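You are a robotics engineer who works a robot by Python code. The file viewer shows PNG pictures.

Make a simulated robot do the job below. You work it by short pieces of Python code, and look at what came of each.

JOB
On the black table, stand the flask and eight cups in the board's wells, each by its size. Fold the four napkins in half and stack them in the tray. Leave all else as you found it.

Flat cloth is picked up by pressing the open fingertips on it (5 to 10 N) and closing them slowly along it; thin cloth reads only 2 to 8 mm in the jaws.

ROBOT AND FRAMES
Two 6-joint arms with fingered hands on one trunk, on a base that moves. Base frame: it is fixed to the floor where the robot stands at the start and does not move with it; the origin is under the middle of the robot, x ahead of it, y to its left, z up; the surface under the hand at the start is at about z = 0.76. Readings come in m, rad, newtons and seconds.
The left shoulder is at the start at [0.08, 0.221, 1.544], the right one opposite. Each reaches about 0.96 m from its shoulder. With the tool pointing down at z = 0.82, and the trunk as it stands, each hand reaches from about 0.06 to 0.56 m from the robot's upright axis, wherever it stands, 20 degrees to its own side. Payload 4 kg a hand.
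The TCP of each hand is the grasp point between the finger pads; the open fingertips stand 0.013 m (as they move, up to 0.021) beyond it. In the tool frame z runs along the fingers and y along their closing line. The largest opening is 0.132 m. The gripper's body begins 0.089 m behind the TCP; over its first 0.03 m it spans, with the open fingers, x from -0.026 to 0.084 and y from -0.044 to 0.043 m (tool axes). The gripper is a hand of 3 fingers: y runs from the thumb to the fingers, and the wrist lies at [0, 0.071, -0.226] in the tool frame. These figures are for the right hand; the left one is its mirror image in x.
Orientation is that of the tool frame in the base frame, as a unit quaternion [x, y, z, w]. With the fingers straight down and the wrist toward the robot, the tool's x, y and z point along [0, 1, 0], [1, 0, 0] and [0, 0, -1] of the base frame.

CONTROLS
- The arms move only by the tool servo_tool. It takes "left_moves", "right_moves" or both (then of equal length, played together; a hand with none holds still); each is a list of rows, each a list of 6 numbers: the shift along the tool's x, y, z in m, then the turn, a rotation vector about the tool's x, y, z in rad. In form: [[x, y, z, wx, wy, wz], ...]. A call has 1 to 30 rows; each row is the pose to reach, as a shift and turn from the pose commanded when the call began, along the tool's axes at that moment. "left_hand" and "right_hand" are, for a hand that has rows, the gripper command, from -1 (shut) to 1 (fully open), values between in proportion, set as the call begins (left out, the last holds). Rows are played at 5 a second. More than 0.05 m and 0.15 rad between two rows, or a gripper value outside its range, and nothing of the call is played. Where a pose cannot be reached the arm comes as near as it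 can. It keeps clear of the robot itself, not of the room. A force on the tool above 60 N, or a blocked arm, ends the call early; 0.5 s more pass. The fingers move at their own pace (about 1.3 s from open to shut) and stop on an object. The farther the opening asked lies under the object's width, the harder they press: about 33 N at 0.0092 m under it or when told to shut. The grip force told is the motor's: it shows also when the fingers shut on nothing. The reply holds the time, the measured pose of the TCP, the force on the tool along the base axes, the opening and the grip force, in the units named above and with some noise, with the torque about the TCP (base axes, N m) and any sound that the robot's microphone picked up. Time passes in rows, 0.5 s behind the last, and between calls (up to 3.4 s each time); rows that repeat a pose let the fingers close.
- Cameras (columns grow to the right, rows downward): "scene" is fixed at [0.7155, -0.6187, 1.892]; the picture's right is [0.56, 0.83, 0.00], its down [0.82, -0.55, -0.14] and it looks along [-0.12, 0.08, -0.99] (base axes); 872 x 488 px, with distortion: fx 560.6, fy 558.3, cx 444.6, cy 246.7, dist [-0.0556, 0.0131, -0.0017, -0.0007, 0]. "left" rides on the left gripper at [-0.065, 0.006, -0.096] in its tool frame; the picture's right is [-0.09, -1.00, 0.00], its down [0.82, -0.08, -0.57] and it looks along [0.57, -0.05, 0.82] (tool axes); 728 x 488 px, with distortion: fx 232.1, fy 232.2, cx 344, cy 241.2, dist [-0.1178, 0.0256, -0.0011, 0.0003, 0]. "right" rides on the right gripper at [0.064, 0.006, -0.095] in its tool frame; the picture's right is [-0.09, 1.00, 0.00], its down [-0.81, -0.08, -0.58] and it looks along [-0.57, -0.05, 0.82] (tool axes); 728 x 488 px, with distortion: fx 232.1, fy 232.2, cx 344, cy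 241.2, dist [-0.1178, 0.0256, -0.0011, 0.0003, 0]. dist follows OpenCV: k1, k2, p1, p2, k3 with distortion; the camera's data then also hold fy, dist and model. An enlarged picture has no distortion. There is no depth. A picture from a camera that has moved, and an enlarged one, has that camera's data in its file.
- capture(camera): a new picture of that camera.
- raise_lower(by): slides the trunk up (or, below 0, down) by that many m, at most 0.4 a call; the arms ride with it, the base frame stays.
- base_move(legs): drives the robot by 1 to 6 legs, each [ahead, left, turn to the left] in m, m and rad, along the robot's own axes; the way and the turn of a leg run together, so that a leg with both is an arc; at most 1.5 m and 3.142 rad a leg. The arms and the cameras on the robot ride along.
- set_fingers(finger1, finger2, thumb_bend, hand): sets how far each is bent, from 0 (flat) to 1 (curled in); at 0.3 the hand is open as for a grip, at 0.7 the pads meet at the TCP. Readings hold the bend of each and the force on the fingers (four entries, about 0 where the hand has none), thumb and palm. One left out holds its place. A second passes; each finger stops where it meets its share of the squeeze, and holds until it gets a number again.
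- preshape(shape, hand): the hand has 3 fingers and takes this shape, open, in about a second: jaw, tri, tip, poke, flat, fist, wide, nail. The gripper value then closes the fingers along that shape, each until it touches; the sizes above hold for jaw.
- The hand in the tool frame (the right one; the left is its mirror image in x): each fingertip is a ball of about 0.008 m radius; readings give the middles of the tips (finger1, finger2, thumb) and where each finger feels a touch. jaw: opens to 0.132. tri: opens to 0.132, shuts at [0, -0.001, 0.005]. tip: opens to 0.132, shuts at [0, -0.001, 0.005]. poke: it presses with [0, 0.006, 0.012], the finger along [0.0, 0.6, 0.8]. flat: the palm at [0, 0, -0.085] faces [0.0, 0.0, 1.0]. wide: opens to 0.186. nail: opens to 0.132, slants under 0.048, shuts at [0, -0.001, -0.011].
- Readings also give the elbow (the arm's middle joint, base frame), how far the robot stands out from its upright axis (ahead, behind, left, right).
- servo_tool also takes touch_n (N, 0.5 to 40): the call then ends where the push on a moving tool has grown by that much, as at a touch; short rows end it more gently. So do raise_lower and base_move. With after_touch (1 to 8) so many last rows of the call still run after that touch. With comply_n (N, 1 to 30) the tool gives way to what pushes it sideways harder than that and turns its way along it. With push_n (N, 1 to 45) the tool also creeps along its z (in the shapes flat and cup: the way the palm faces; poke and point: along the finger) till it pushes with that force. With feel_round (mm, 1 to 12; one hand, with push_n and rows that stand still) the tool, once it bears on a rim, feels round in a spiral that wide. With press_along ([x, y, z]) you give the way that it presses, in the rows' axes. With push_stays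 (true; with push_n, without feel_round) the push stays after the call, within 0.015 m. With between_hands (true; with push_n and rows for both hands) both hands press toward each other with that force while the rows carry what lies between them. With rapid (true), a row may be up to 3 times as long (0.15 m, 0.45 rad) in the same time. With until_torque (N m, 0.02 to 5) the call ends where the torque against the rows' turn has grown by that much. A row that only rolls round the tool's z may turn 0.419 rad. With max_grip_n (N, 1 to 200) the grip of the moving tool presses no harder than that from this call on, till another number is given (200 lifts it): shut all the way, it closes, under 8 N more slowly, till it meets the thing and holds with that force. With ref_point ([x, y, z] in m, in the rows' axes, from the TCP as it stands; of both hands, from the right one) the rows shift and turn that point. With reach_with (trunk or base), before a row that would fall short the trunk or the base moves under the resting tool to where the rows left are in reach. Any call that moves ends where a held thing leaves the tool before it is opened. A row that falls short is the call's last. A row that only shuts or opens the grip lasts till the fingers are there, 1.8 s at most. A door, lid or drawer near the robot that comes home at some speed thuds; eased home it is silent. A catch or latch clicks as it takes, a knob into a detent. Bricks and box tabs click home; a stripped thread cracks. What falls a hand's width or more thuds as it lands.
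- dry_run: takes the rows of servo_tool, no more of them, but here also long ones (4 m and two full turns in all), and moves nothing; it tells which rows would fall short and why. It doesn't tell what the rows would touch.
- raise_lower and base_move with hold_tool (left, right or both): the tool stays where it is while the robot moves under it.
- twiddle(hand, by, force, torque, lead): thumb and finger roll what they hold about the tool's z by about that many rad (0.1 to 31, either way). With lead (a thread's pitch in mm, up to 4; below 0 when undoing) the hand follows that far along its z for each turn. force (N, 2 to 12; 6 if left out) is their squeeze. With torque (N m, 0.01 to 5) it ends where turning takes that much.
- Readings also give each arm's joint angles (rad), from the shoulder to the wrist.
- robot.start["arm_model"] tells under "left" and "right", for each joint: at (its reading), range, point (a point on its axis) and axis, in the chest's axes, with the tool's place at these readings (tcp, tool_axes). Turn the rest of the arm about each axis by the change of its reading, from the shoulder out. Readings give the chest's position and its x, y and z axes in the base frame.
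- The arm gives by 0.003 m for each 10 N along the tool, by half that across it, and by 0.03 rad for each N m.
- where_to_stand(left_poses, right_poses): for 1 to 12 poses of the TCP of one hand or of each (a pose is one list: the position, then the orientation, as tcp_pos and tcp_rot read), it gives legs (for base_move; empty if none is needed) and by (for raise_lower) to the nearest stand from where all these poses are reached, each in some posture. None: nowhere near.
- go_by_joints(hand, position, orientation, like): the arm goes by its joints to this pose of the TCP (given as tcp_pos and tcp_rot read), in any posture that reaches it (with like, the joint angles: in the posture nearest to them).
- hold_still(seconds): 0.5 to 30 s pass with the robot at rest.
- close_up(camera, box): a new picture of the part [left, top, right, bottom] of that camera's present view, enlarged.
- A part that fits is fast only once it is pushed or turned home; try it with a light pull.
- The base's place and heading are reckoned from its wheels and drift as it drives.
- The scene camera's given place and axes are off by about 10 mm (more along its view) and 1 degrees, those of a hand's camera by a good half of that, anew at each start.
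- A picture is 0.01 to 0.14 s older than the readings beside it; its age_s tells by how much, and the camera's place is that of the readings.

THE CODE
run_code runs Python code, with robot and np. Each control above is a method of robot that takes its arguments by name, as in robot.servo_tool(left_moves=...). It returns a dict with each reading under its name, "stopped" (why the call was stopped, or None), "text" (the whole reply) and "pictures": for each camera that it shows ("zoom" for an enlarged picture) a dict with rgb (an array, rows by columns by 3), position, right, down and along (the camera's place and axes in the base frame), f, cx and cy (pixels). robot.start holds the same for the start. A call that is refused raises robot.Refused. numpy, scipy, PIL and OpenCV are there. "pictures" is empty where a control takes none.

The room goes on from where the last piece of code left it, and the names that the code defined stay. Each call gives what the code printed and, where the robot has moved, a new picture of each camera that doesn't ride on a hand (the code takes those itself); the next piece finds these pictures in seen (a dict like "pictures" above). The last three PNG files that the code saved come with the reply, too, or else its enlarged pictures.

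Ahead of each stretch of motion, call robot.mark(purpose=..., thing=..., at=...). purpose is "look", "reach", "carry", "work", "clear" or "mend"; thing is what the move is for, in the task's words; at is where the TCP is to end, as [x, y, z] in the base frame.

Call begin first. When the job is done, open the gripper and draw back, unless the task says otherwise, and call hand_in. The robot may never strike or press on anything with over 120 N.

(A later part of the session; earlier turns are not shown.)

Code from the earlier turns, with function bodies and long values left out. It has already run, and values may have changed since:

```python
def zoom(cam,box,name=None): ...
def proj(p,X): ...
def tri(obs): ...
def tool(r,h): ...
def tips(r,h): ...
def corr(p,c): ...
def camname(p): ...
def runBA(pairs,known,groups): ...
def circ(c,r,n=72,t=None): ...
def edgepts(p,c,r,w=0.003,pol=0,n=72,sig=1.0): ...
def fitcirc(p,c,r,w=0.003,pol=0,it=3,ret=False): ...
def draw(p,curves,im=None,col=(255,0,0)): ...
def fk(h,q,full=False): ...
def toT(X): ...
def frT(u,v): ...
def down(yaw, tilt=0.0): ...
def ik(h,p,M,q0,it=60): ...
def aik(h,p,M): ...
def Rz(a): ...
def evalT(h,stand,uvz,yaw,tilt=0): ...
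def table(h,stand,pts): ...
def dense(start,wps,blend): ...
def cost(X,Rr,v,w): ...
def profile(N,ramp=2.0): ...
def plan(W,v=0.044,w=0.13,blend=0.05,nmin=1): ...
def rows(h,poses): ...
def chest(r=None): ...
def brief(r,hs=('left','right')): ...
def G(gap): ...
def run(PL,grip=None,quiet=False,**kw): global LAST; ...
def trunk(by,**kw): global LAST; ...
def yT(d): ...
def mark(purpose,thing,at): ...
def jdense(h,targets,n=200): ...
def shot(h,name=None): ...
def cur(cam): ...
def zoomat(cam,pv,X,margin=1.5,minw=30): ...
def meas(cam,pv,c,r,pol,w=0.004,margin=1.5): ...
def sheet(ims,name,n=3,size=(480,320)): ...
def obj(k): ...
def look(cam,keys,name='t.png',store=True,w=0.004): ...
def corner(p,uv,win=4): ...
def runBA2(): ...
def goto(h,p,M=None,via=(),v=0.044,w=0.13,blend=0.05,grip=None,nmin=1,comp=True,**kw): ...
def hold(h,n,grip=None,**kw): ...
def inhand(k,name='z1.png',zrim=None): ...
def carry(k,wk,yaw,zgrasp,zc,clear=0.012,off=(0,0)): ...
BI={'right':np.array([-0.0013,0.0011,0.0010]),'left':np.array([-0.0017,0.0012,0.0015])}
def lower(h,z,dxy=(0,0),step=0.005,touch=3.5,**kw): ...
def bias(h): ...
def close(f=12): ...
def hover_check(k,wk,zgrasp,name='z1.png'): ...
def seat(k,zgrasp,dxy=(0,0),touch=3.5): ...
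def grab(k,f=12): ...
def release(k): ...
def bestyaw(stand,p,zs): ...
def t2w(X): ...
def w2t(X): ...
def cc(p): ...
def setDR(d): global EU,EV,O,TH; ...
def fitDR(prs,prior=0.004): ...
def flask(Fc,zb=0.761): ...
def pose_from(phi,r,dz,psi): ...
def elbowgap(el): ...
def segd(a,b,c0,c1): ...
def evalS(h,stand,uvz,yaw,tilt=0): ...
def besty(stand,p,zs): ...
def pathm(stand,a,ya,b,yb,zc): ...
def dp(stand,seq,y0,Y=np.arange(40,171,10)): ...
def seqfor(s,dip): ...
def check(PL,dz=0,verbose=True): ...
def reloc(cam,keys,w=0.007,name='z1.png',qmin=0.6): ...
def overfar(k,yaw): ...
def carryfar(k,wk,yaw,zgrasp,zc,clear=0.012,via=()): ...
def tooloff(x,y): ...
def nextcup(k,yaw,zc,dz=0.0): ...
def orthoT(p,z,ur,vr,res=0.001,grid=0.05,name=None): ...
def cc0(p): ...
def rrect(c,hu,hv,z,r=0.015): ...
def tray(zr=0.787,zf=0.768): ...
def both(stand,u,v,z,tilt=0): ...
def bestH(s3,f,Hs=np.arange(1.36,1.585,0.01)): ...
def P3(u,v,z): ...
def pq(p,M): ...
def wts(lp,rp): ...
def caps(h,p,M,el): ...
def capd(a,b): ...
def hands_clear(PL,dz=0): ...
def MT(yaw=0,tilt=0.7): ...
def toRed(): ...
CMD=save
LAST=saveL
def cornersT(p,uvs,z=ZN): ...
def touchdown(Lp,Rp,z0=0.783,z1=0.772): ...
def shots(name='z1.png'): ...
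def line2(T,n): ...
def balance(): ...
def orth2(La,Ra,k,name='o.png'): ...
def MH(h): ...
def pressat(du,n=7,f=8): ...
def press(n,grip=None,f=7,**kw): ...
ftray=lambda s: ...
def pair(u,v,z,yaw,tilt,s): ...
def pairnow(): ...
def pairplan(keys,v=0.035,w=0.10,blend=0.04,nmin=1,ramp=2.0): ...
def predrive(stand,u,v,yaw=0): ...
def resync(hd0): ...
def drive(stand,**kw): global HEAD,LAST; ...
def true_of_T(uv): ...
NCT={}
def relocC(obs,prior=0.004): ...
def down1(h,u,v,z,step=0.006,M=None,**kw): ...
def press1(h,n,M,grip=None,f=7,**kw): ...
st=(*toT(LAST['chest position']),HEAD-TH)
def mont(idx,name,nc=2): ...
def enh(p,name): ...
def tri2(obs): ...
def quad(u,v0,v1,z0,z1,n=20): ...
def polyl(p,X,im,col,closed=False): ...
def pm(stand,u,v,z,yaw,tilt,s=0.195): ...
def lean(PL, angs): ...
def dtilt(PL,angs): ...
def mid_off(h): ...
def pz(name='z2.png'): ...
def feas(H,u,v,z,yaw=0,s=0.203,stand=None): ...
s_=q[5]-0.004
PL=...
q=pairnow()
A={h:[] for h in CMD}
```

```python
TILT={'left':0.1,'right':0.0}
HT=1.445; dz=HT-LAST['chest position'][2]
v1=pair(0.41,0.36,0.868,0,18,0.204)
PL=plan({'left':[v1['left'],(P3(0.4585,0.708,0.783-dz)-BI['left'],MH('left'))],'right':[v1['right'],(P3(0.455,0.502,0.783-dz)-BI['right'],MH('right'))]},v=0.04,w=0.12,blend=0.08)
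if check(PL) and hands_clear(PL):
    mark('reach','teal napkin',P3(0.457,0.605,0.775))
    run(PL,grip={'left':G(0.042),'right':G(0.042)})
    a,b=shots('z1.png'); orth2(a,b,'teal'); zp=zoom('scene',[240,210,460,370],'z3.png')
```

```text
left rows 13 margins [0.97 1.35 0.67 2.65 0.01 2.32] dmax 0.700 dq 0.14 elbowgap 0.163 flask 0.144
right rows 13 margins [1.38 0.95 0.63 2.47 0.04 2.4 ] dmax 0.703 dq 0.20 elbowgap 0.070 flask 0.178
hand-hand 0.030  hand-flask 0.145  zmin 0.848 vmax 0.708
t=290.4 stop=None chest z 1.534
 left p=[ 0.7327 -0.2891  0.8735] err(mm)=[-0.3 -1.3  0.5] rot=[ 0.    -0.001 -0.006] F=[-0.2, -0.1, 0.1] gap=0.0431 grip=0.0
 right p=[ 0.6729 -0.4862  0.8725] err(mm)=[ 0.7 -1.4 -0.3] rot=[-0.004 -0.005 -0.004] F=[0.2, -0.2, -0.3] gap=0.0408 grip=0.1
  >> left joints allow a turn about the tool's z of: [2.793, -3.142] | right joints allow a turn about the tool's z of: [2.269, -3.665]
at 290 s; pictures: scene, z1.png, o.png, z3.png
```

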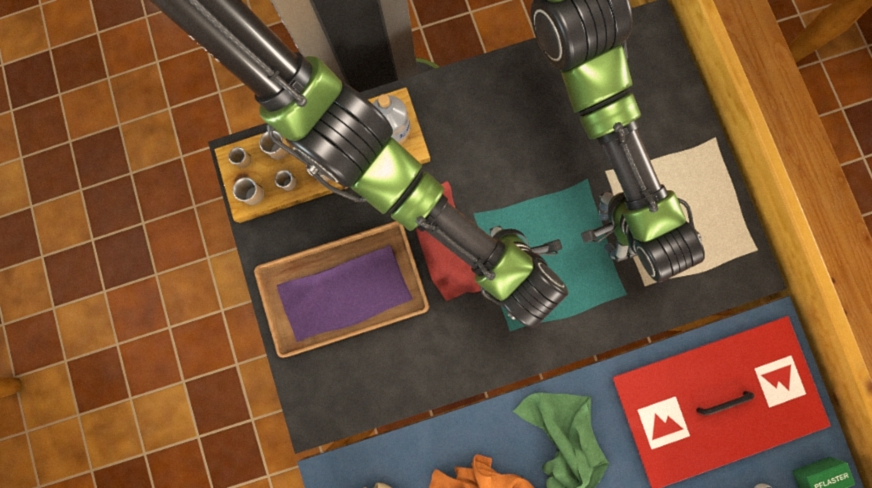

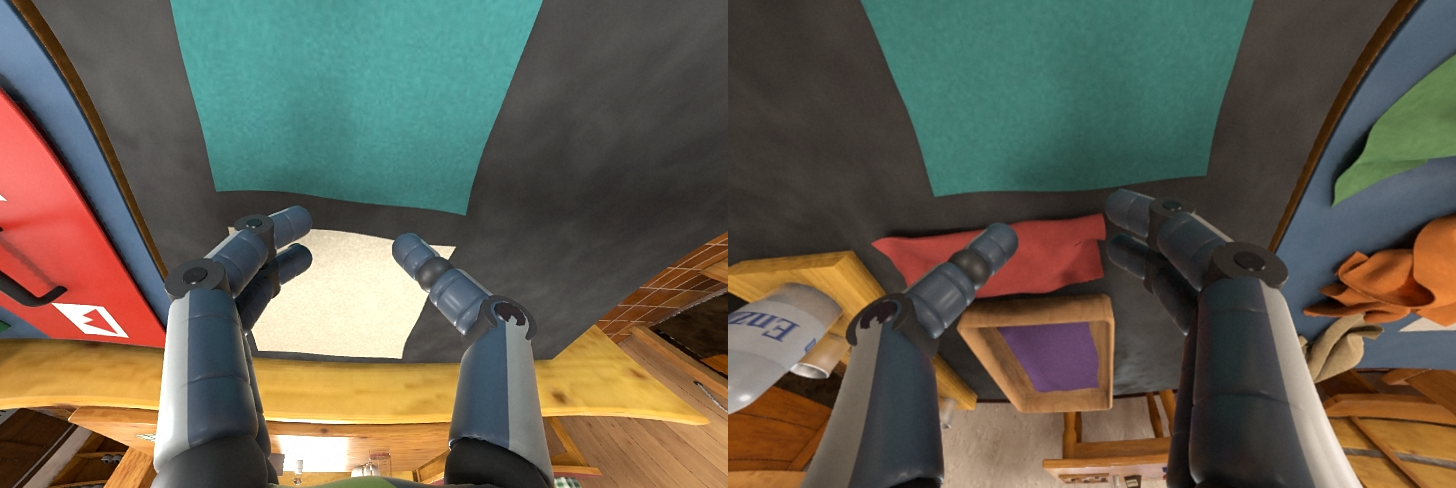

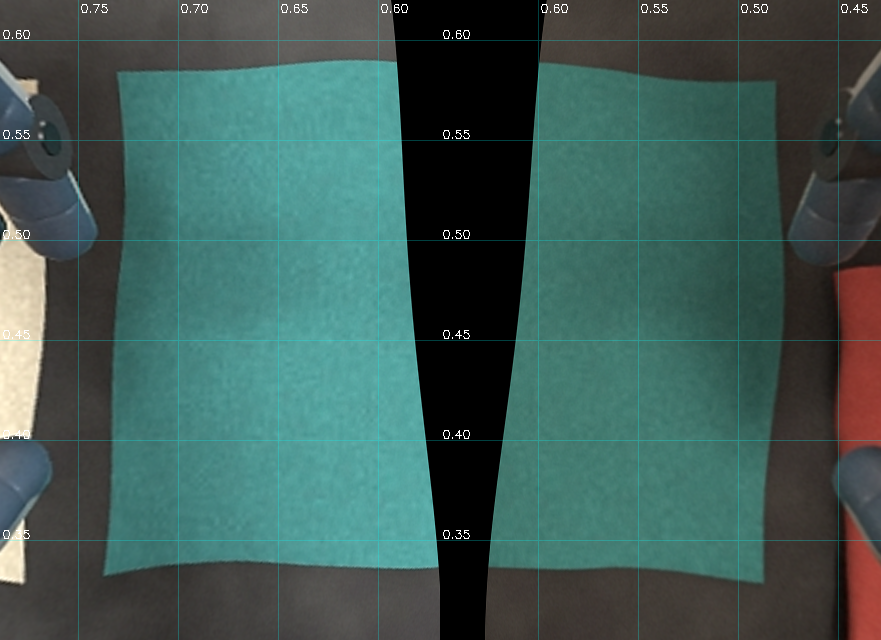

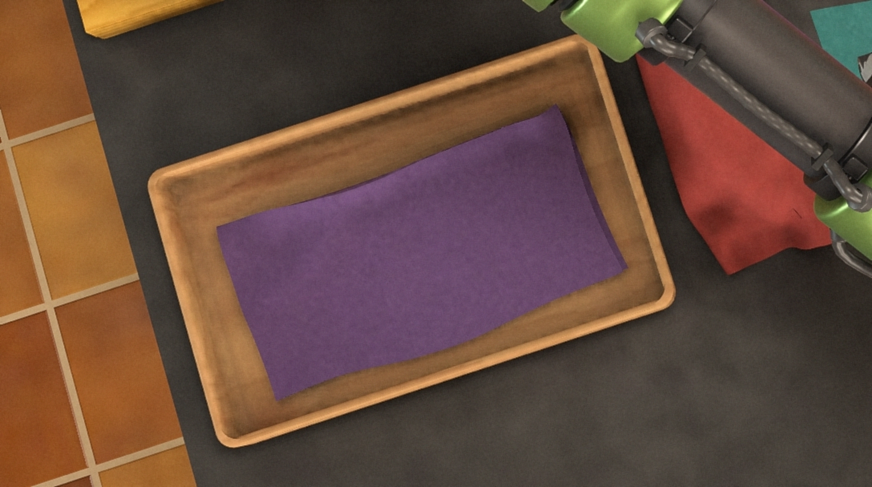

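```python
cl=cornersT(a,[(216,191),(466,214)]); cr=cornersT(b,[(206,196),(478,176)]); print(cl,cr,cl.mean(0),cr.mean(0))
trunk(dz)
T0={h:(np.array(LAST[h+'_wrist_force']),np.array(LAST[h+'_torque'])) for h in('left','right')}
print(mid_off('left'),mid_off('right'))
A=line2({'left':P3(cl.mean(0)[0]-mid_off('left'),0.7075,0.7765),'right':P3(cr.mean(0)[0]-mid_off('right'),0.502,0.7765)},2)
if check(A) and hands_clear(A):
    run(A); press(3,f=6.5); balance()
    for h in('left','right'): print(toT(tips(LAST,h)).round(4).tolist())
    a,b=shots('z1.png')
```

```text
[[0.5838 0.7309]
 [0.3323 0.7375]] [[0.329  0.4874]
 [0.5795 0.4813]] [0.4581 0.7342] [0.4542 0.4844]
t=292.2 stop=None chest z 1.446
 left p=[ 0.7326 -0.2888  0.7846] err(mm)=[-0.4 -1.  -0.1] rot=[ 0.    -0.001 -0.006] F=[-0.1, 0.0, 0.1] gap=0.0431 grip=0.2
 right p=[ 0.6728 -0.4865  0.7841] err(mm)=[ 0.6 -1.7 -0.4] rot=[-0.004 -0.005 -0.004] F=[0.2, -0.4, 0.0] gap=0.0408 grip=0.0
-0.0014931965775147882 0.0004567034332808584
left rows 2 margins [1.83 1.59 0.62 2.75 0.06 2.84] dmax 0.703 dq 0.03 elbowgap 0.316 flask 0.271
right rows 2 margins [1.45 1.58 0.61 2.47 0.18 2.41] dmax 0.704 dq 0.02 elbowgap 0.282 flask 0.178
hand-hand 0.034  hand-flask 0.189  zmin 0.777 vmax 0.708
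t=293.7 stop=None chest z 1.446
 left p=[ 0.7338 -0.2892  0.7771] err(mm)=[-0.1 -0.6 -0.4] rot=[-0.001  0.    -0.006] F=[0.1, -0.3, 0.2] gap=0.0431 grip=0.0
 right p=[ 0.6718 -0.486   0.7765] err(mm)=[ 0.7 -1.5 -0.8] rot=[-0.004 -0.005 -0.004] F=[-0.3, -0.6, 0.1] gap=0.0408 grip=0.1
  >> left joints allow a turn about the tool's z of: [2.793, -3.142] | right joints allow a turn about the tool's z of: [2.269, -3.665]
t=294.9 stop=None chest z 1.446
 left p=[ 0.7342 -0.2893  0.7747] err(mm)=[0. 0. 0.] rot=[ 0.    -0.001 -0.006] F=[-1.3, 0.8, 11.3] gap=0.0430 grip=0.0
 right p=[ 0.6713 -0.4863  0.775 ] err(mm)=[0. 0. 0.] rot=[-0.003 -0.002 -0.004] F=[-0.2, -1.2, 7.5] gap=0.0421 grip=0.1
  >> left joints allow a turn about the tool's z of: [2.793, -3.142] | right joints allow a turn about the tool's z of: [2.269, -3.665]
left [[-0.0114, 0.0291, 0.0045], [0.0116, 0.028, 0.0053], [-0.0003, -0.031, 0.0041]] [0.1, 0.0, 0.0, 0.0, 0.0, 0.1]
right [[0.0124, 0.029, 0.0045], [-0.0117, 0.0286, 0.0057], [-0.0007, -0.0287, 0.0048]] [0.1, 0.1, 0.0, 0.0, 0.0, 0.1]
left Fz 11.2  centre of push x -0.0001 y -0.0097  tilt 0.16 roll 0.02 z 0.7747
right Fz 7.5  centre of push x -0.0009 y -0.0032  tilt 0.18 roll -0.14 z 0.7750
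[[0.4885, 0.6957], [0.4875, 0.7187], [0.4284, 0.7071]]
[[0.483, 0.5128], [0.4825, 0.4887], [0.4252, 0.5]]
at 295 s; pictures: scene, z1.png
```

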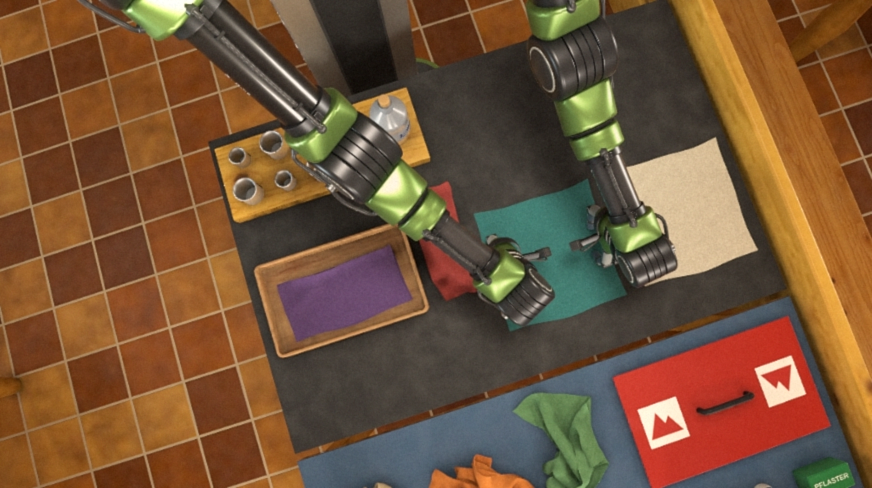

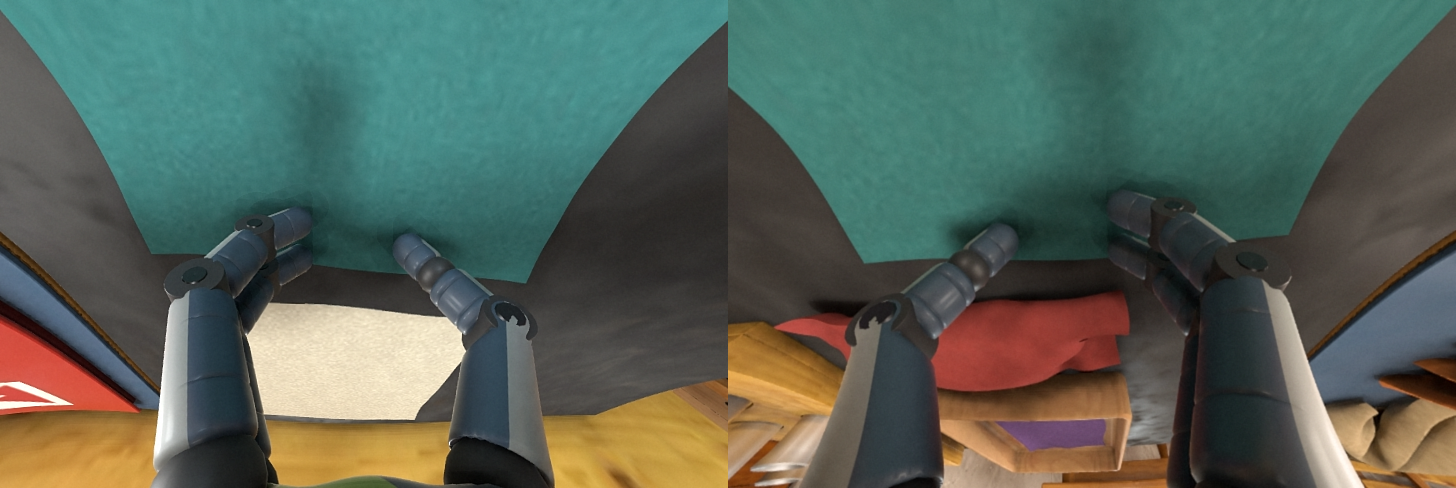

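```python
TILT={'left':0.0,'right':0.0}
r=press(17,grip=-1,f=6,max_grip_n=7.5); balance()
a,b=shots('z1.png'); pz()
```

```text
t=298.9 stop=None chest z 1.446
 left p=[ 0.7355 -0.2902  0.7738] err(mm)=[0. 0. 0.] rot=[-0.002 -0.011 -0.006] F=[4.4, -1.1, 7.2] gap=0.0128 grip=7.6
 right p=[ 0.6731 -0.4865  0.7734] err(mm)=[0. 0. 0.] rot=[-0.001 -0.008 -0.004] F=[2.9, -1.6, 5.9] gap=0.0109 grip=7.8
  >> left joints allow a turn about the tool's z of: [2.793, -3.142] | right joints allow a turn about the tool's z of: [2.269, -3.665]
left [[-0.0122, -0.002, 0.0031], [0.0122, 0.0154, 0.0045], [0.0004, -0.0144, 0.0006]] [0.1, 0.1, 0.1, 0.0, 0.0, 0.0]
right [[0.0119, 0.0105, 0.0035], [-0.0123, 0.0008, 0.0032], [0.0003, -0.0132, 0.0026]] [0.1, 0.1, 0.1, 0.0, 0.1, 0.0]
left Fz 7.1  centre of push x 0.0108 y 0.0043  tilt 0.64 roll 0.09 z 0.7738
right Fz 5.9  centre of push x 0.0087 y 0.0142  tilt 0.48 roll 0.07 z 0.7734
at 299 s; pictures: scene, z1.png, z2.png
```

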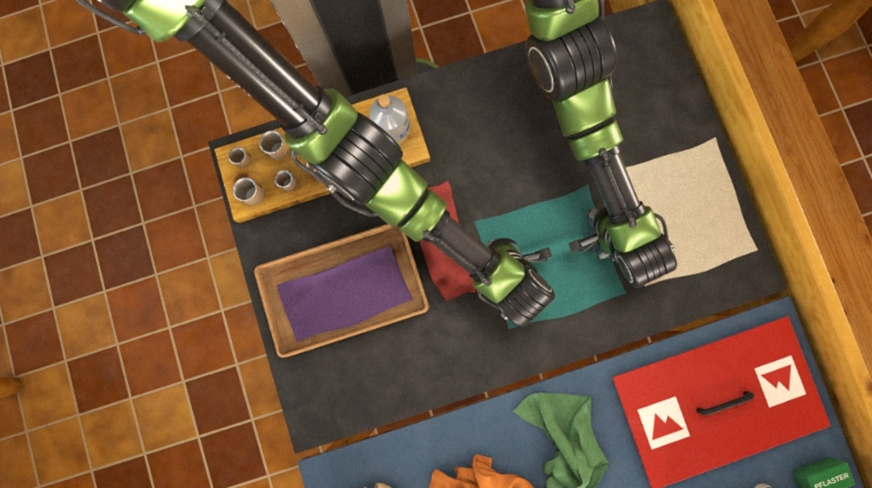

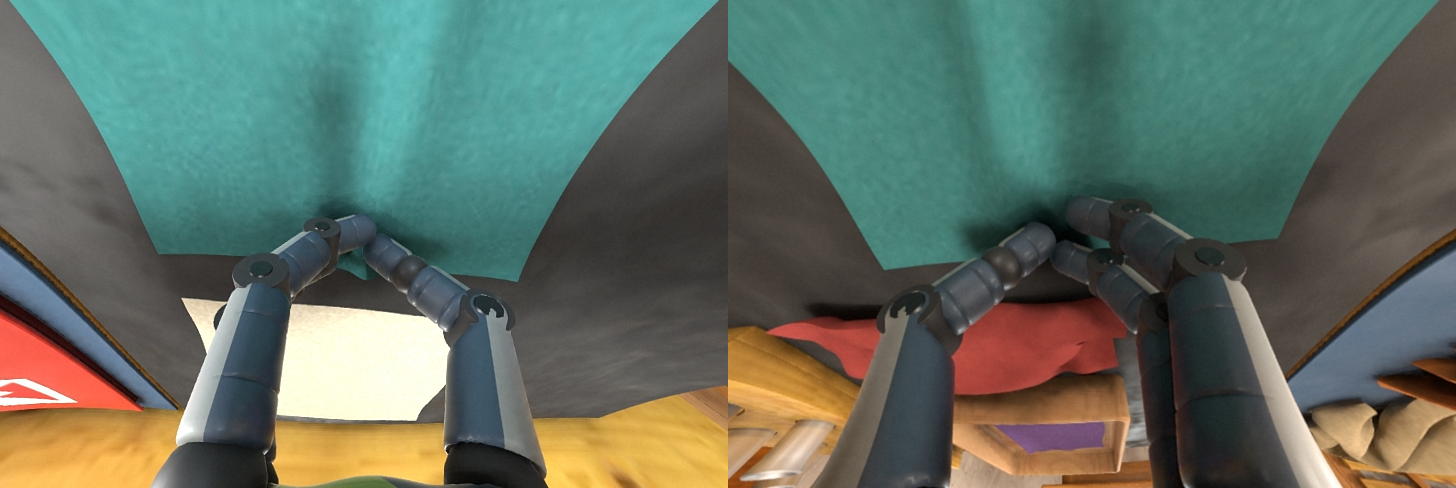

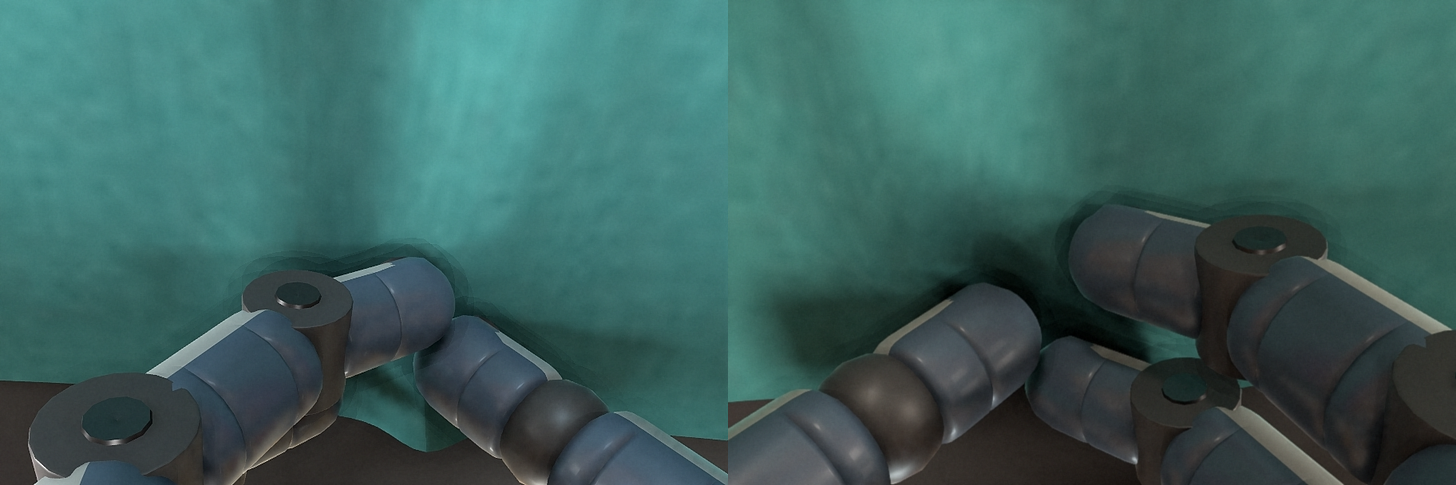

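```python
mark('mend','teal napkin',P3(0.457,0.605,0.775))
A={h:[(np.r_[CMD[h][0][:2],z_-BI[h][2]],MH(h)) for z_ in (0.781,0.784)] for h in CMD}
if check(A):
    run(A); run({h:[CMD[h]]*2 for h in CMD},grip={'left':G(0.046),'right':G(0.046)})
    a,b=shots('z1.png'); pz(); orth2(a,b,'teal')
```

```text
left rows 2 margins [1.83 1.6  0.65 2.75 0.05 2.84] dmax 0.701 dq 0.02 elbowgap 0.315 flask 0.270
right rows 2 margins [1.45 1.59 0.64 2.47 0.16 2.4 ] dmax 0.702 dq 0.02 elbowgap 0.279 flask 0.175
t=300.1 stop=stopped in row 2 (left hand): the held thing left the tool; the commanded pose is now the measured one chest z 1.446
 left p=[ 0.7336 -0.2887  0.7811] err(mm)=[0. 0. 0.] rot=[-0.002 -0.001 -0.006] F=[-0.1, -0.5, 0.3] gap=0.0000 grip=0.1
 right p=[ 0.671  -0.4856  0.7813] err(mm)=[0. 0. 0.] rot=[-0.003 -0.002 -0.004] F=[-0.1, -0.7, -0.4] gap=0.0000 grip=0.1
  >> left joints allow a turn about the tool's z of: [2.793, -3.142] | right joints allow a turn about the tool's z of: [2.269, -3.665] | stopped in row 2 (left hand): the held thing left the tool; the commanded pose is now the measured one
t=301.9 stop=None chest z 1.446
 left p=[ 0.7335 -0.2887  0.7813] err(mm)=[-0.1  0.   0.2] rot=[-0.003 -0.002 -0.006] F=[0.0, -0.6, 0.0] gap=0.0466 grip=0.0
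 right p=[ 0.6709 -0.4856  0.7815] err(mm)=[-0.1  0.   0.2] rot=[-0.004 -0.005 -0.004] F=[-0.3, -0.4, -0.1] gap=0.0456 grip=0.1
  >> left joints allow a turn about the tool's z of: [2.793, -3.142] | right joints allow a turn about the tool's z of: [2.269, -3.665]
at 302 s; pictures: scene, z1.png, z2.png, o.png
```

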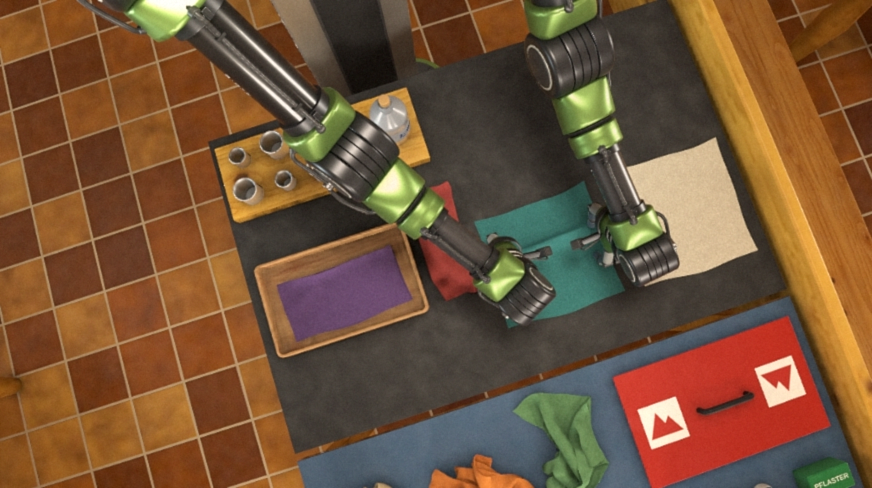

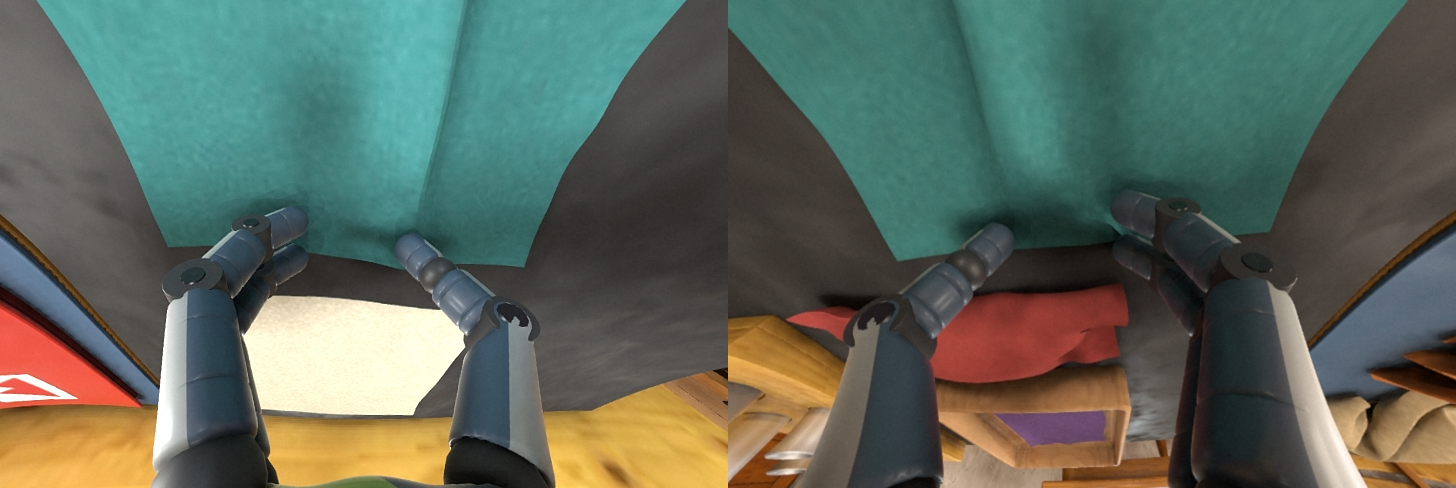

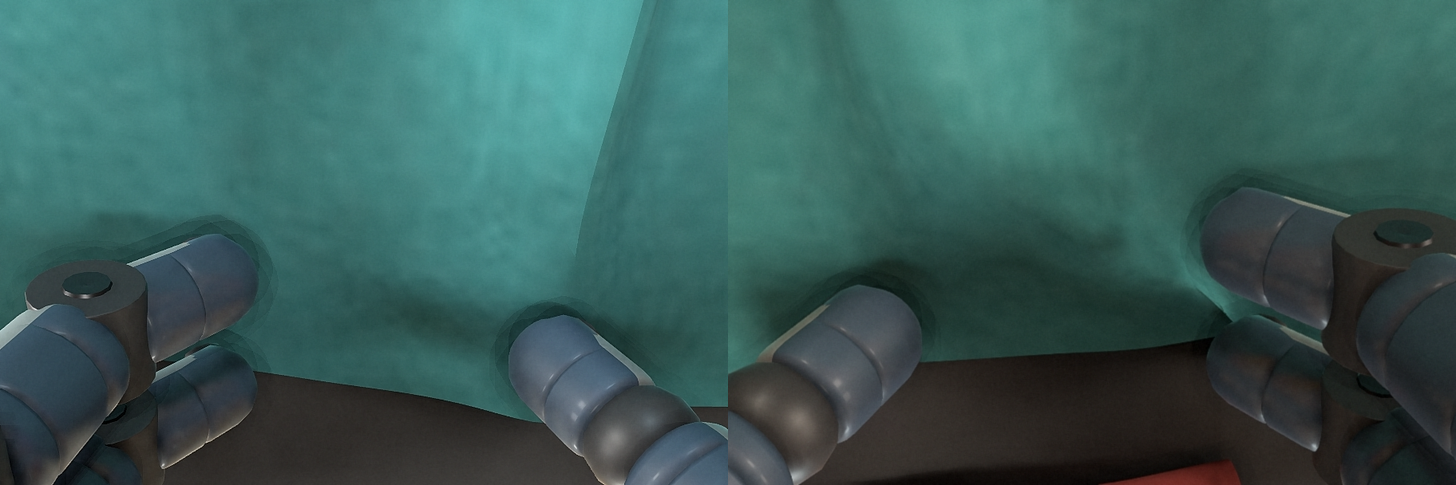

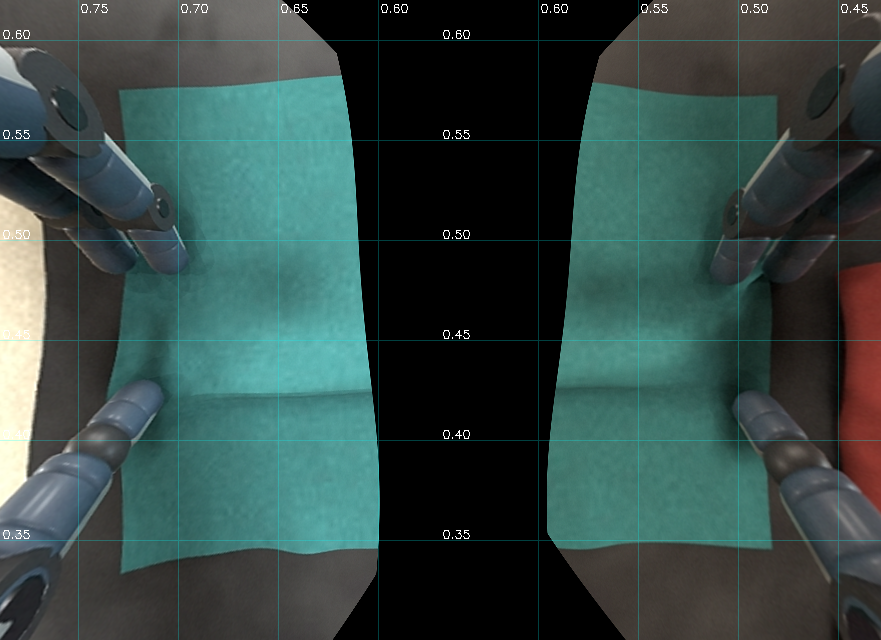

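```python
cl=cornersT(a,[(168,246),(524,266)]); cr=cornersT(b,[(168,261),(541,232)]); print(cl,cr)
T0={h:(np.array(LAST[h+'_wrist_force']),np.array(LAST[h+'_torque'])) for h in('left','right')}
TILT={'left':-0.05,'right':0.0}
A=line2({'left':P3(0.4535,0.7055,0.7765),'right':P3(0.455,0.504,0.7765)},2)
A={h:[(np.r_[A[h][1][0][:2],0.7825],A[h][1][1]),A[h][1]] for h in A}
if check(A) and hands_clear(A):
    run(A); press(3,f=7); balance()
    for h in('left','right'): print(toT(tips(LAST,h)).round(4).tolist())
    a,b=shots('z1.png'); pz()
```

```text
[[0.5751 0.7299]
 [0.3333 0.7289]] [[0.3459 0.4832]
 [0.5721 0.4806]]
left rows 2 margins [1.83 1.62 0.68 2.75 0.03 2.84] dmax 0.699 dq 0.03 elbowgap 0.307 flask 0.263
right rows 2 margins [1.45 1.57 0.59 2.47 0.18 2.4 ] dmax 0.706 dq 0.04 elbowgap 0.283 flask 0.179
hand-hand 0.030  hand-flask 0.190  zmin 0.777 vmax 0.706
t=302.8 stop=None chest z 1.446
 left p=[ 0.7277 -0.2888  0.7775] err(mm)=[0.2 0.1 0. ] rot=[-0.002 -0.002 -0.006] F=[0.0, 0.0, 0.0] gap=0.0468 grip=0.0
 right p=[ 0.6729 -0.4837  0.7769] err(mm)=[ 0.1 -0.8 -0.4] rot=[-0.003 -0.002 -0.004] F=[-0.5, -0.5, -0.1] gap=0.0456 grip=0.1
  >> left joints allow a turn about the tool's z of: [2.793, -3.142] | right joints allow a turn about the tool's z of: [2.269, -3.665]
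t=304.1 stop=None chest z 1.446
 left p=[ 0.7283 -0.289   0.7743] err(mm)=[0. 0. 0.] rot=[-0.004 -0.009 -0.004] F=[-1.1, 0.5, 9.6] gap=0.0469 grip=0.1
 right p=[ 0.6731 -0.4831  0.7749] err(mm)=[0. 0. 0.] rot=[-0.003  0.    -0.001] F=[-1.6, -1.5, 8.7] gap=0.0465 grip=0.1
  >> left joints allow a turn about the tool's z of: [2.793, -3.142] | right joints allow a turn about the tool's z of: [2.269, -3.665]
left [[-0.0126, 0.0304, 0.005], [0.0121, 0.0304, 0.0047], [-0.0002, -0.0329, 0.004]] [0.0, 0.0, 0.1, 0.1, 2.3, 0.0]
right [[0.0121, 0.0302, 0.004], [-0.0126, 0.0307, 0.0047], [0.0009, -0.0329, 0.0046]] [0.1, 0.0, 0.0, 0.0, 0.0, 0.0]
left Fz 9.6  centre of push x -0.0081 y 0.0179  tilt 0.50 roll -0.09 z 0.7743
right Fz 8.8  centre of push x -0.0002 y -0.0228  tilt 0.02 roll -0.16 z 0.7749
[[0.4841, 0.6932], [0.4842, 0.7179], [0.4208, 0.7058]]
[[0.485, 0.5162], [0.4855, 0.4915], [0.4219, 0.5051]]
at 304 s; pictures: scene, z1.png, z2.png
```

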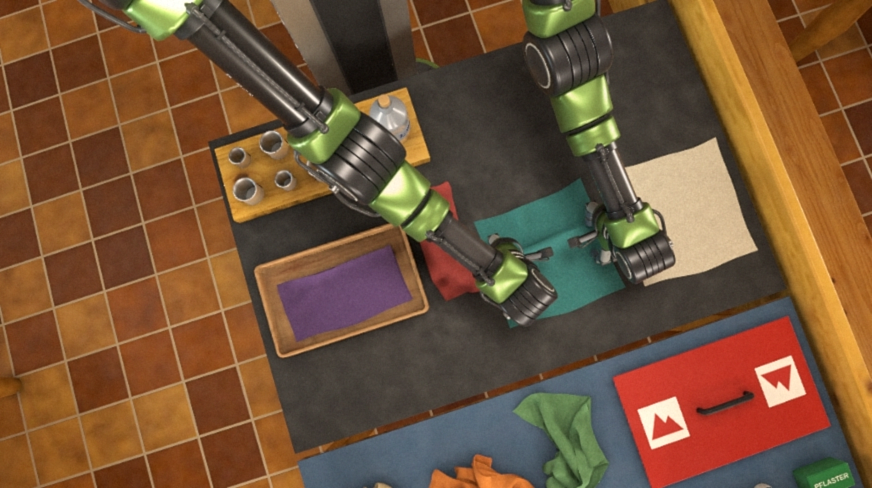

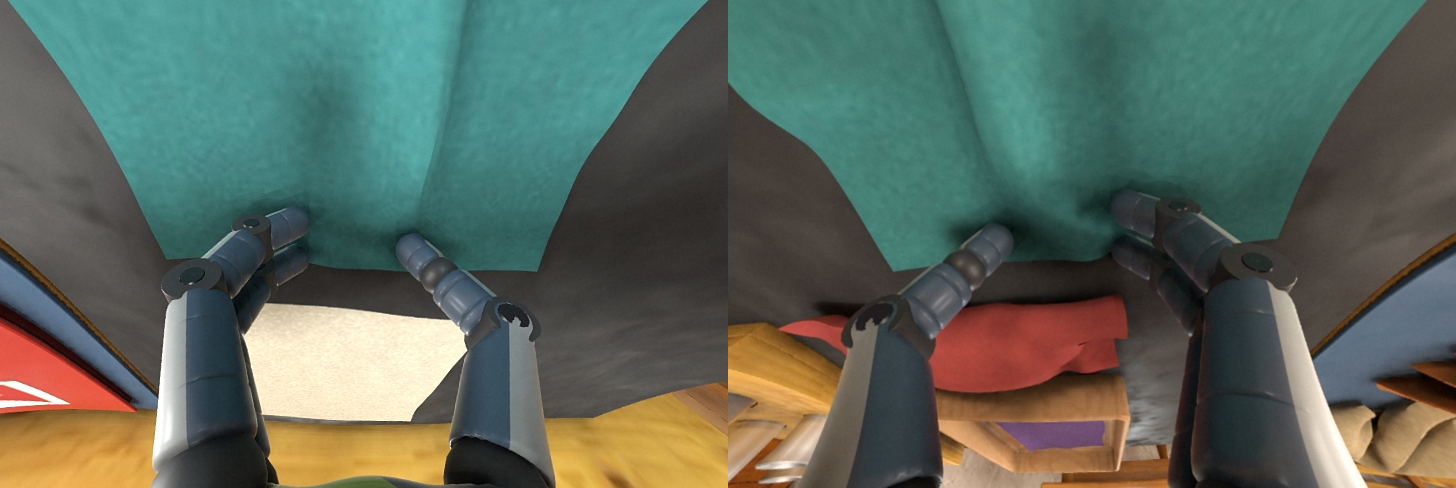

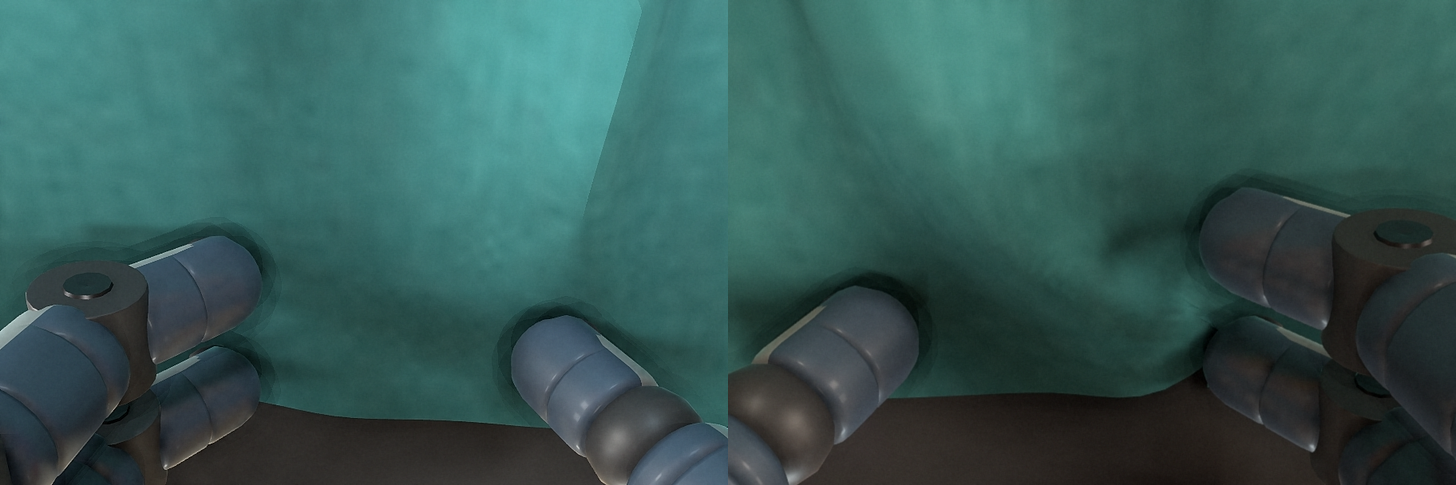

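```python
TILT={'left':0.25,'right':-0.35}
def close2(n,f=6.5,ramp=0.004,mg=7.8,hs=('left','right')):
    keep=dict(CMD)
    A={h:[(CMD[h][0]-[0,0,ramp*min(1,(i+1)/(n*0.75))],MH(h)) for i in range(n)] for h in hs}
    r=run(A,grip={h:-1 for h in hs},push_n=f,max_grip_n=mg)
    for h in hs:
        p,M=tool(r,h)
        CMD[h]=(p-BI[h]*[1,1,0],M) if (r['stopped'] and 'measured' in r['stopped']) else (np.array([*keep[h][0][:2],p[2]-0.0003*f]),MH(h))
        print(h,r[h+'_fingertips'],r[h+'_finger forces'])
    return r
r=close2(18); balance()
a,b=shots('z1.png'); pz()
```

```text
t=308.3 stop=None chest z 1.446
 left p=[ 0.7294 -0.2896  0.7732] err(mm)=[0. 0. 0.] rot=[-0.004 -0.009 -0.006] F=[2.7, -0.3, 7.0] gap=0.0118 grip=7.8
 right p=[ 0.6761 -0.4834  0.7734] err(mm)=[0. 0. 0.] rot=[-0.006 -0.014 -0.001] F=[2.9, -1.7, 8.2] gap=0.0145 grip=8.2
  >> left joints allow a turn about the tool's z of: [2.793, -3.142] | right joints allow a turn about the tool's z of: [2.269, -3.665]
left [[-0.0119, 0.0076, 0.004], [0.0124, 0.0211, 0.0034], [-0.0008, -0.006, 0.0019]] [0.0, 0.0, 0.0, 0.0, 0.0, 0.0]
right [[0.0123, -0.0015, 0.0037], [-0.0125, 0.0156, 0.0042], [0.0, -0.0159, 0.0023]] [0.0, 0.1, 0.0, 0.0, 0.0, 0.0]
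left Fz 7.0  centre of push x -0.0078 y 0.0058  tilt 0.83 roll -0.04 z 0.7732
right Fz 8.3  centre of push x -0.0086 y 0.0060  tilt 0.50 roll -0.09 z 0.7734
at 308 s; pictures: scene, z1.png, z2.png
```

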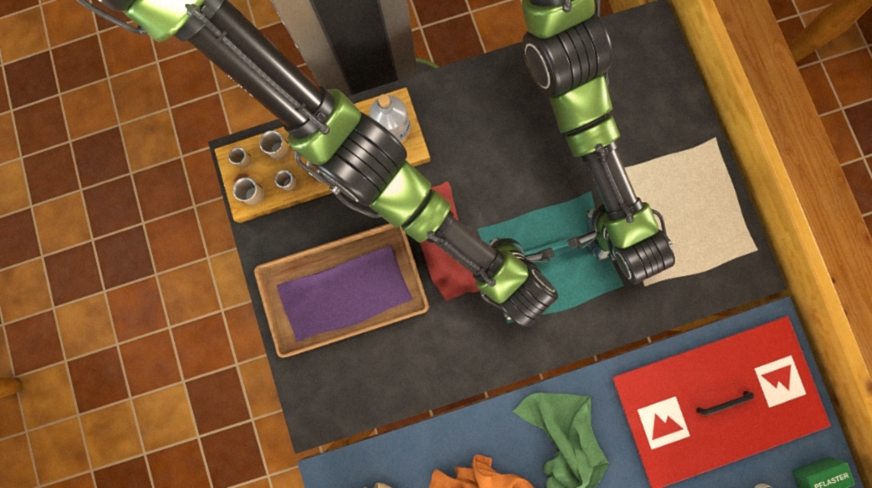

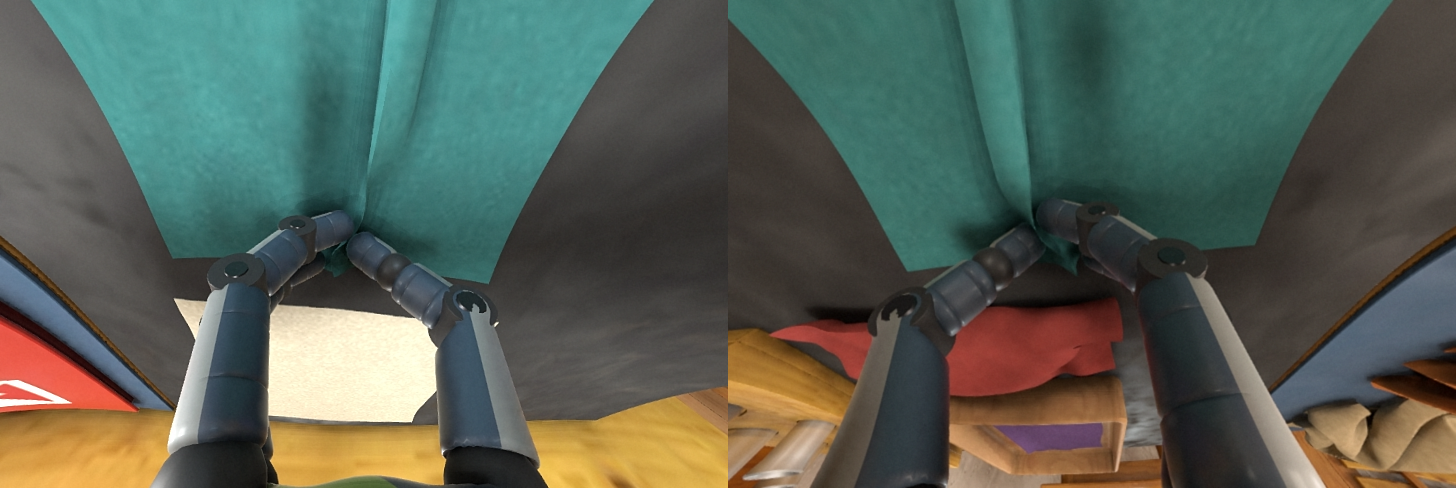

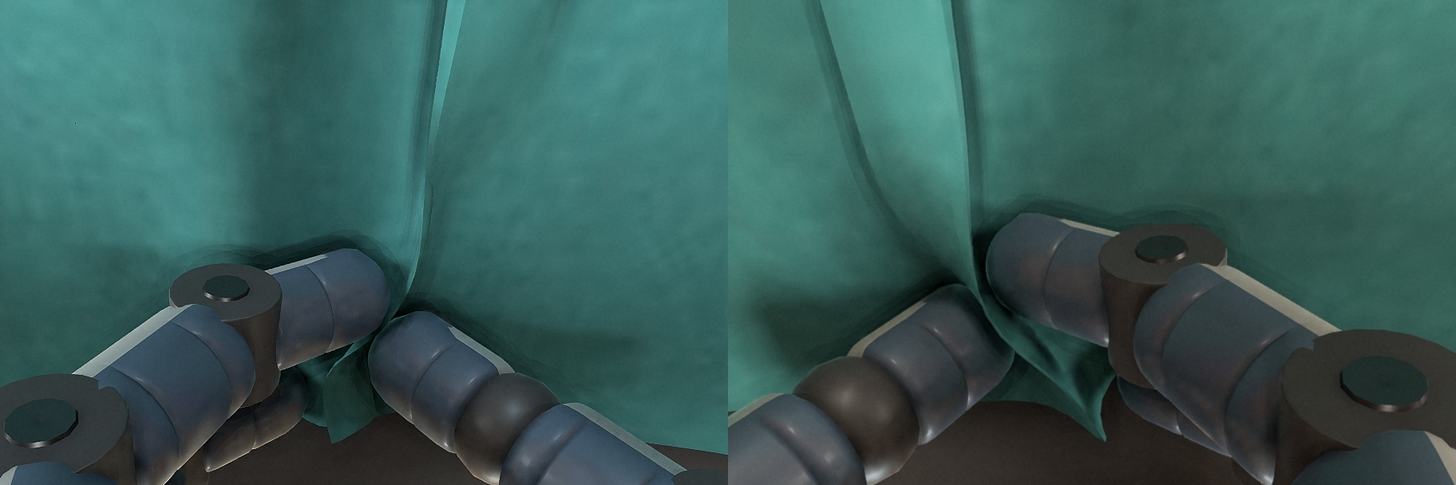

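```python
q=pairnow(); print(q)
mark('work','teal napkin',P3(q[0],q[1],0.81))
A={h:[] for h in CMD}
for z_,ds in [(0.776,0.0),(0.781,0.002)]:
    pp=pair(q[0]+0.001,q[1],z_,q[3],0.3,q[5]-ds)
    for h in A: A[h].append(pp[h])
if check(A):
    run(A); trunk(0.03); a,b=shots('z1.png'); pz(); print(LAST['left_fingertips'],LAST['right_fingertips'])
```

```text
[0.4543 0.6048 0.7704 0.4265 0.25   0.2015]
left rows 2 margins [1.83 1.62 0.67 2.76 0.04 2.85] dmax 0.699 dq 0.04 elbowgap 0.308 flask 0.263
right rows 2 margins [1.45 1.56 0.58 2.48 0.19 2.41] dmax 0.707 dq 0.04 elbowgap 0.285 flask 0.181
t=309.3 stop=None chest z 1.446
 left p=[ 0.7276 -0.2903  0.7811] err(mm)=[-0.6 -0.2 -0.9] rot=[-0.003 -0.006 -0.003] F=[0.2, -0.5, 0.2] gap=0.0077 grip=8.3
 right p=[ 0.6738 -0.4825  0.7801] err(mm)=[-0.2 -0.3 -1.7] rot=[-0.003 -0.003 -0.002] F=[-0.1, -0.8, -0.8] gap=0.0116 grip=8.1
  >> left joints allow a turn about the tool's z of: [2.793, -3.142] | right joints allow a turn about the tool's z of: [2.269, -3.665]
t=310.4 stop=None chest z 1.475
 left p=[ 0.7288 -0.2904  0.8107] err(mm)=[ 0.6 -0.3 -0.9] rot=[-0.004 -0.004 -0.003] F=[-0.5, -0.7, -0.5] gap=0.0049 grip=8.2
 right p=[ 0.6743 -0.4823  0.8101] err(mm)=[ 0.3 -0.1 -1.3] rot=[-0.003 -0.003 -0.002] F=[-0.2, 0.0, -0.7] gap=0.0076 grip=7.9
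[[-0.0116, 0.0066, 0.005], [0.0121, 0.0155, 0.0039], [0.0002, -0.0047, 0.0021]] [[0.0118, -0.0026, 0.0042], [-0.0121, 0.0084, 0.0034], [0.0, -0.0132, 0.0017]]
at 311 s; pictures: scene, z1.png, z2.png
```

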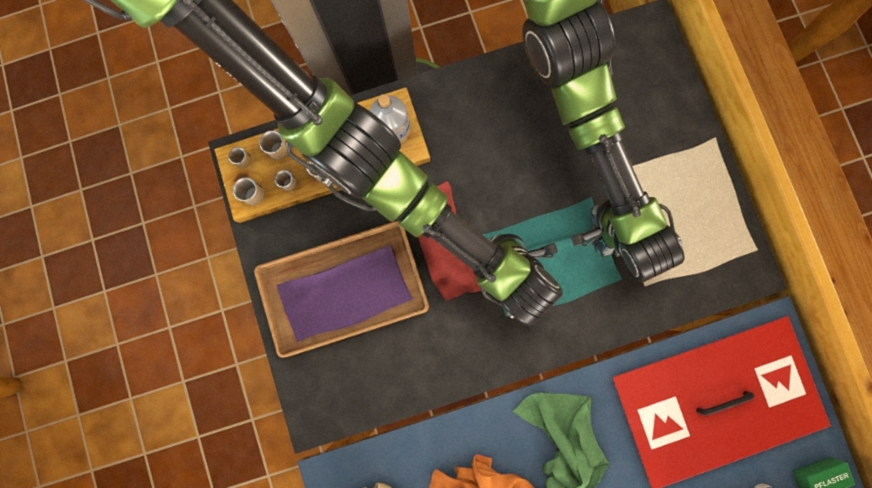

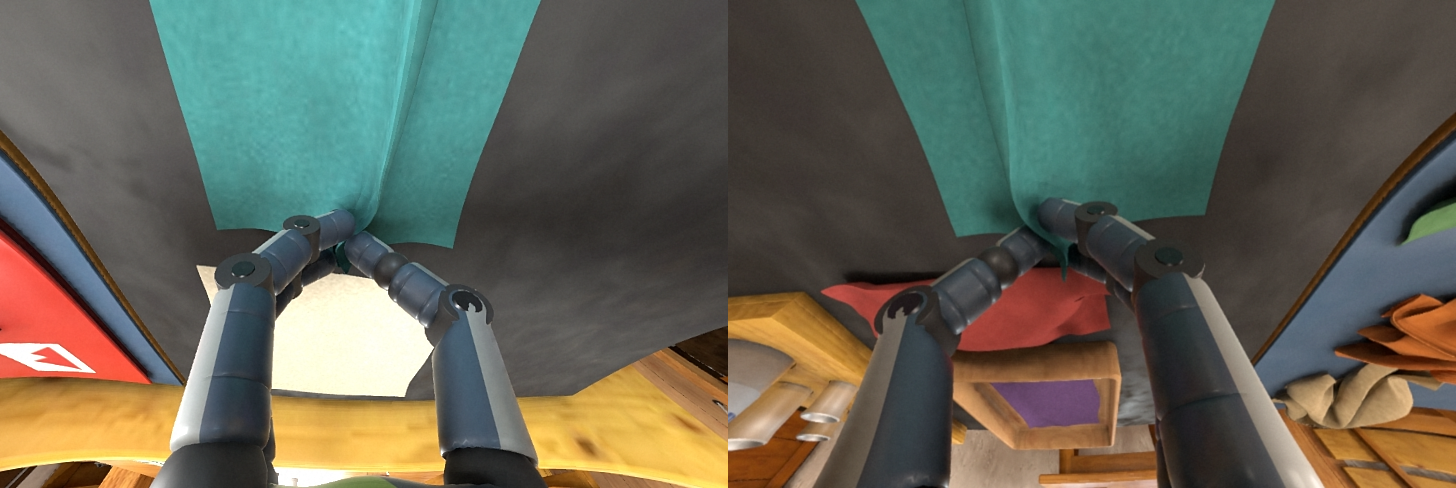

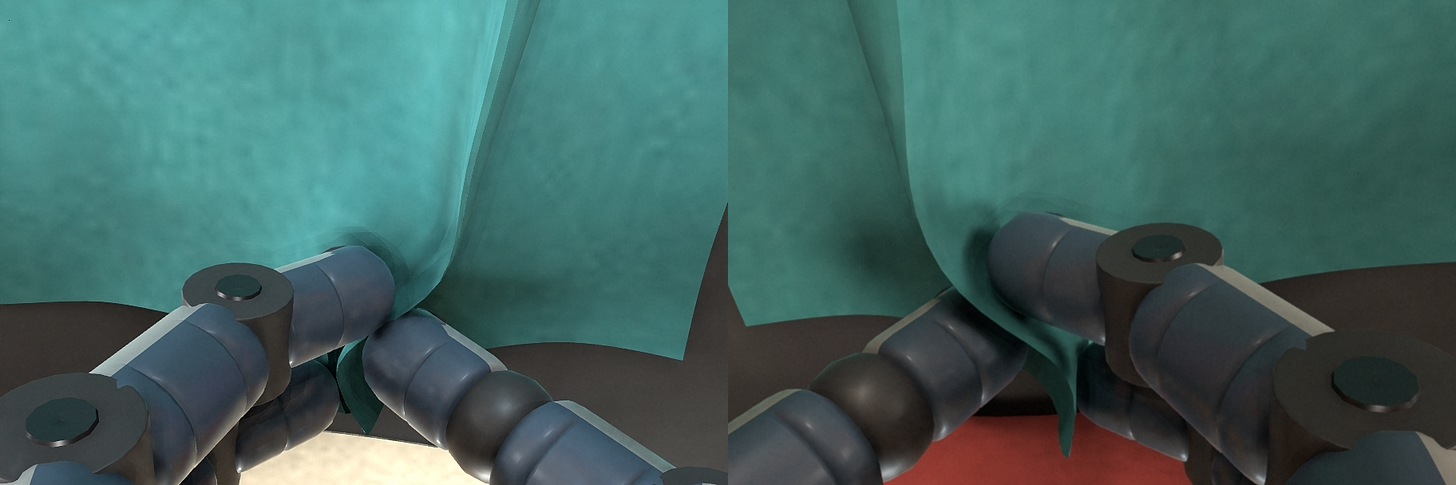

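```python
cl=cornersT(a,[(216,229),(453,247)]); cr=cornersT(b,[(229,236),(477,214)])
for h,c in(('left',cl),('right',cr)):
    T=toT(tips(LAST,h)); m=(T[0,0]+T[2,0])/2; print(h,c.round(4).tolist(),'pinch u %.4f'%m,(c[:,0]-m).round(4))
```

```text
left [[0.5521, 0.7325], [0.3697, 0.733]] pinch u 0.4555 [ 0.0965 -0.0859]
right [[0.3759, 0.4823], [0.5492, 0.4831]] pinch u 0.4478 [-0.0719  0.1014]
at 311 s; pictures: none, as the robot has not moved
```

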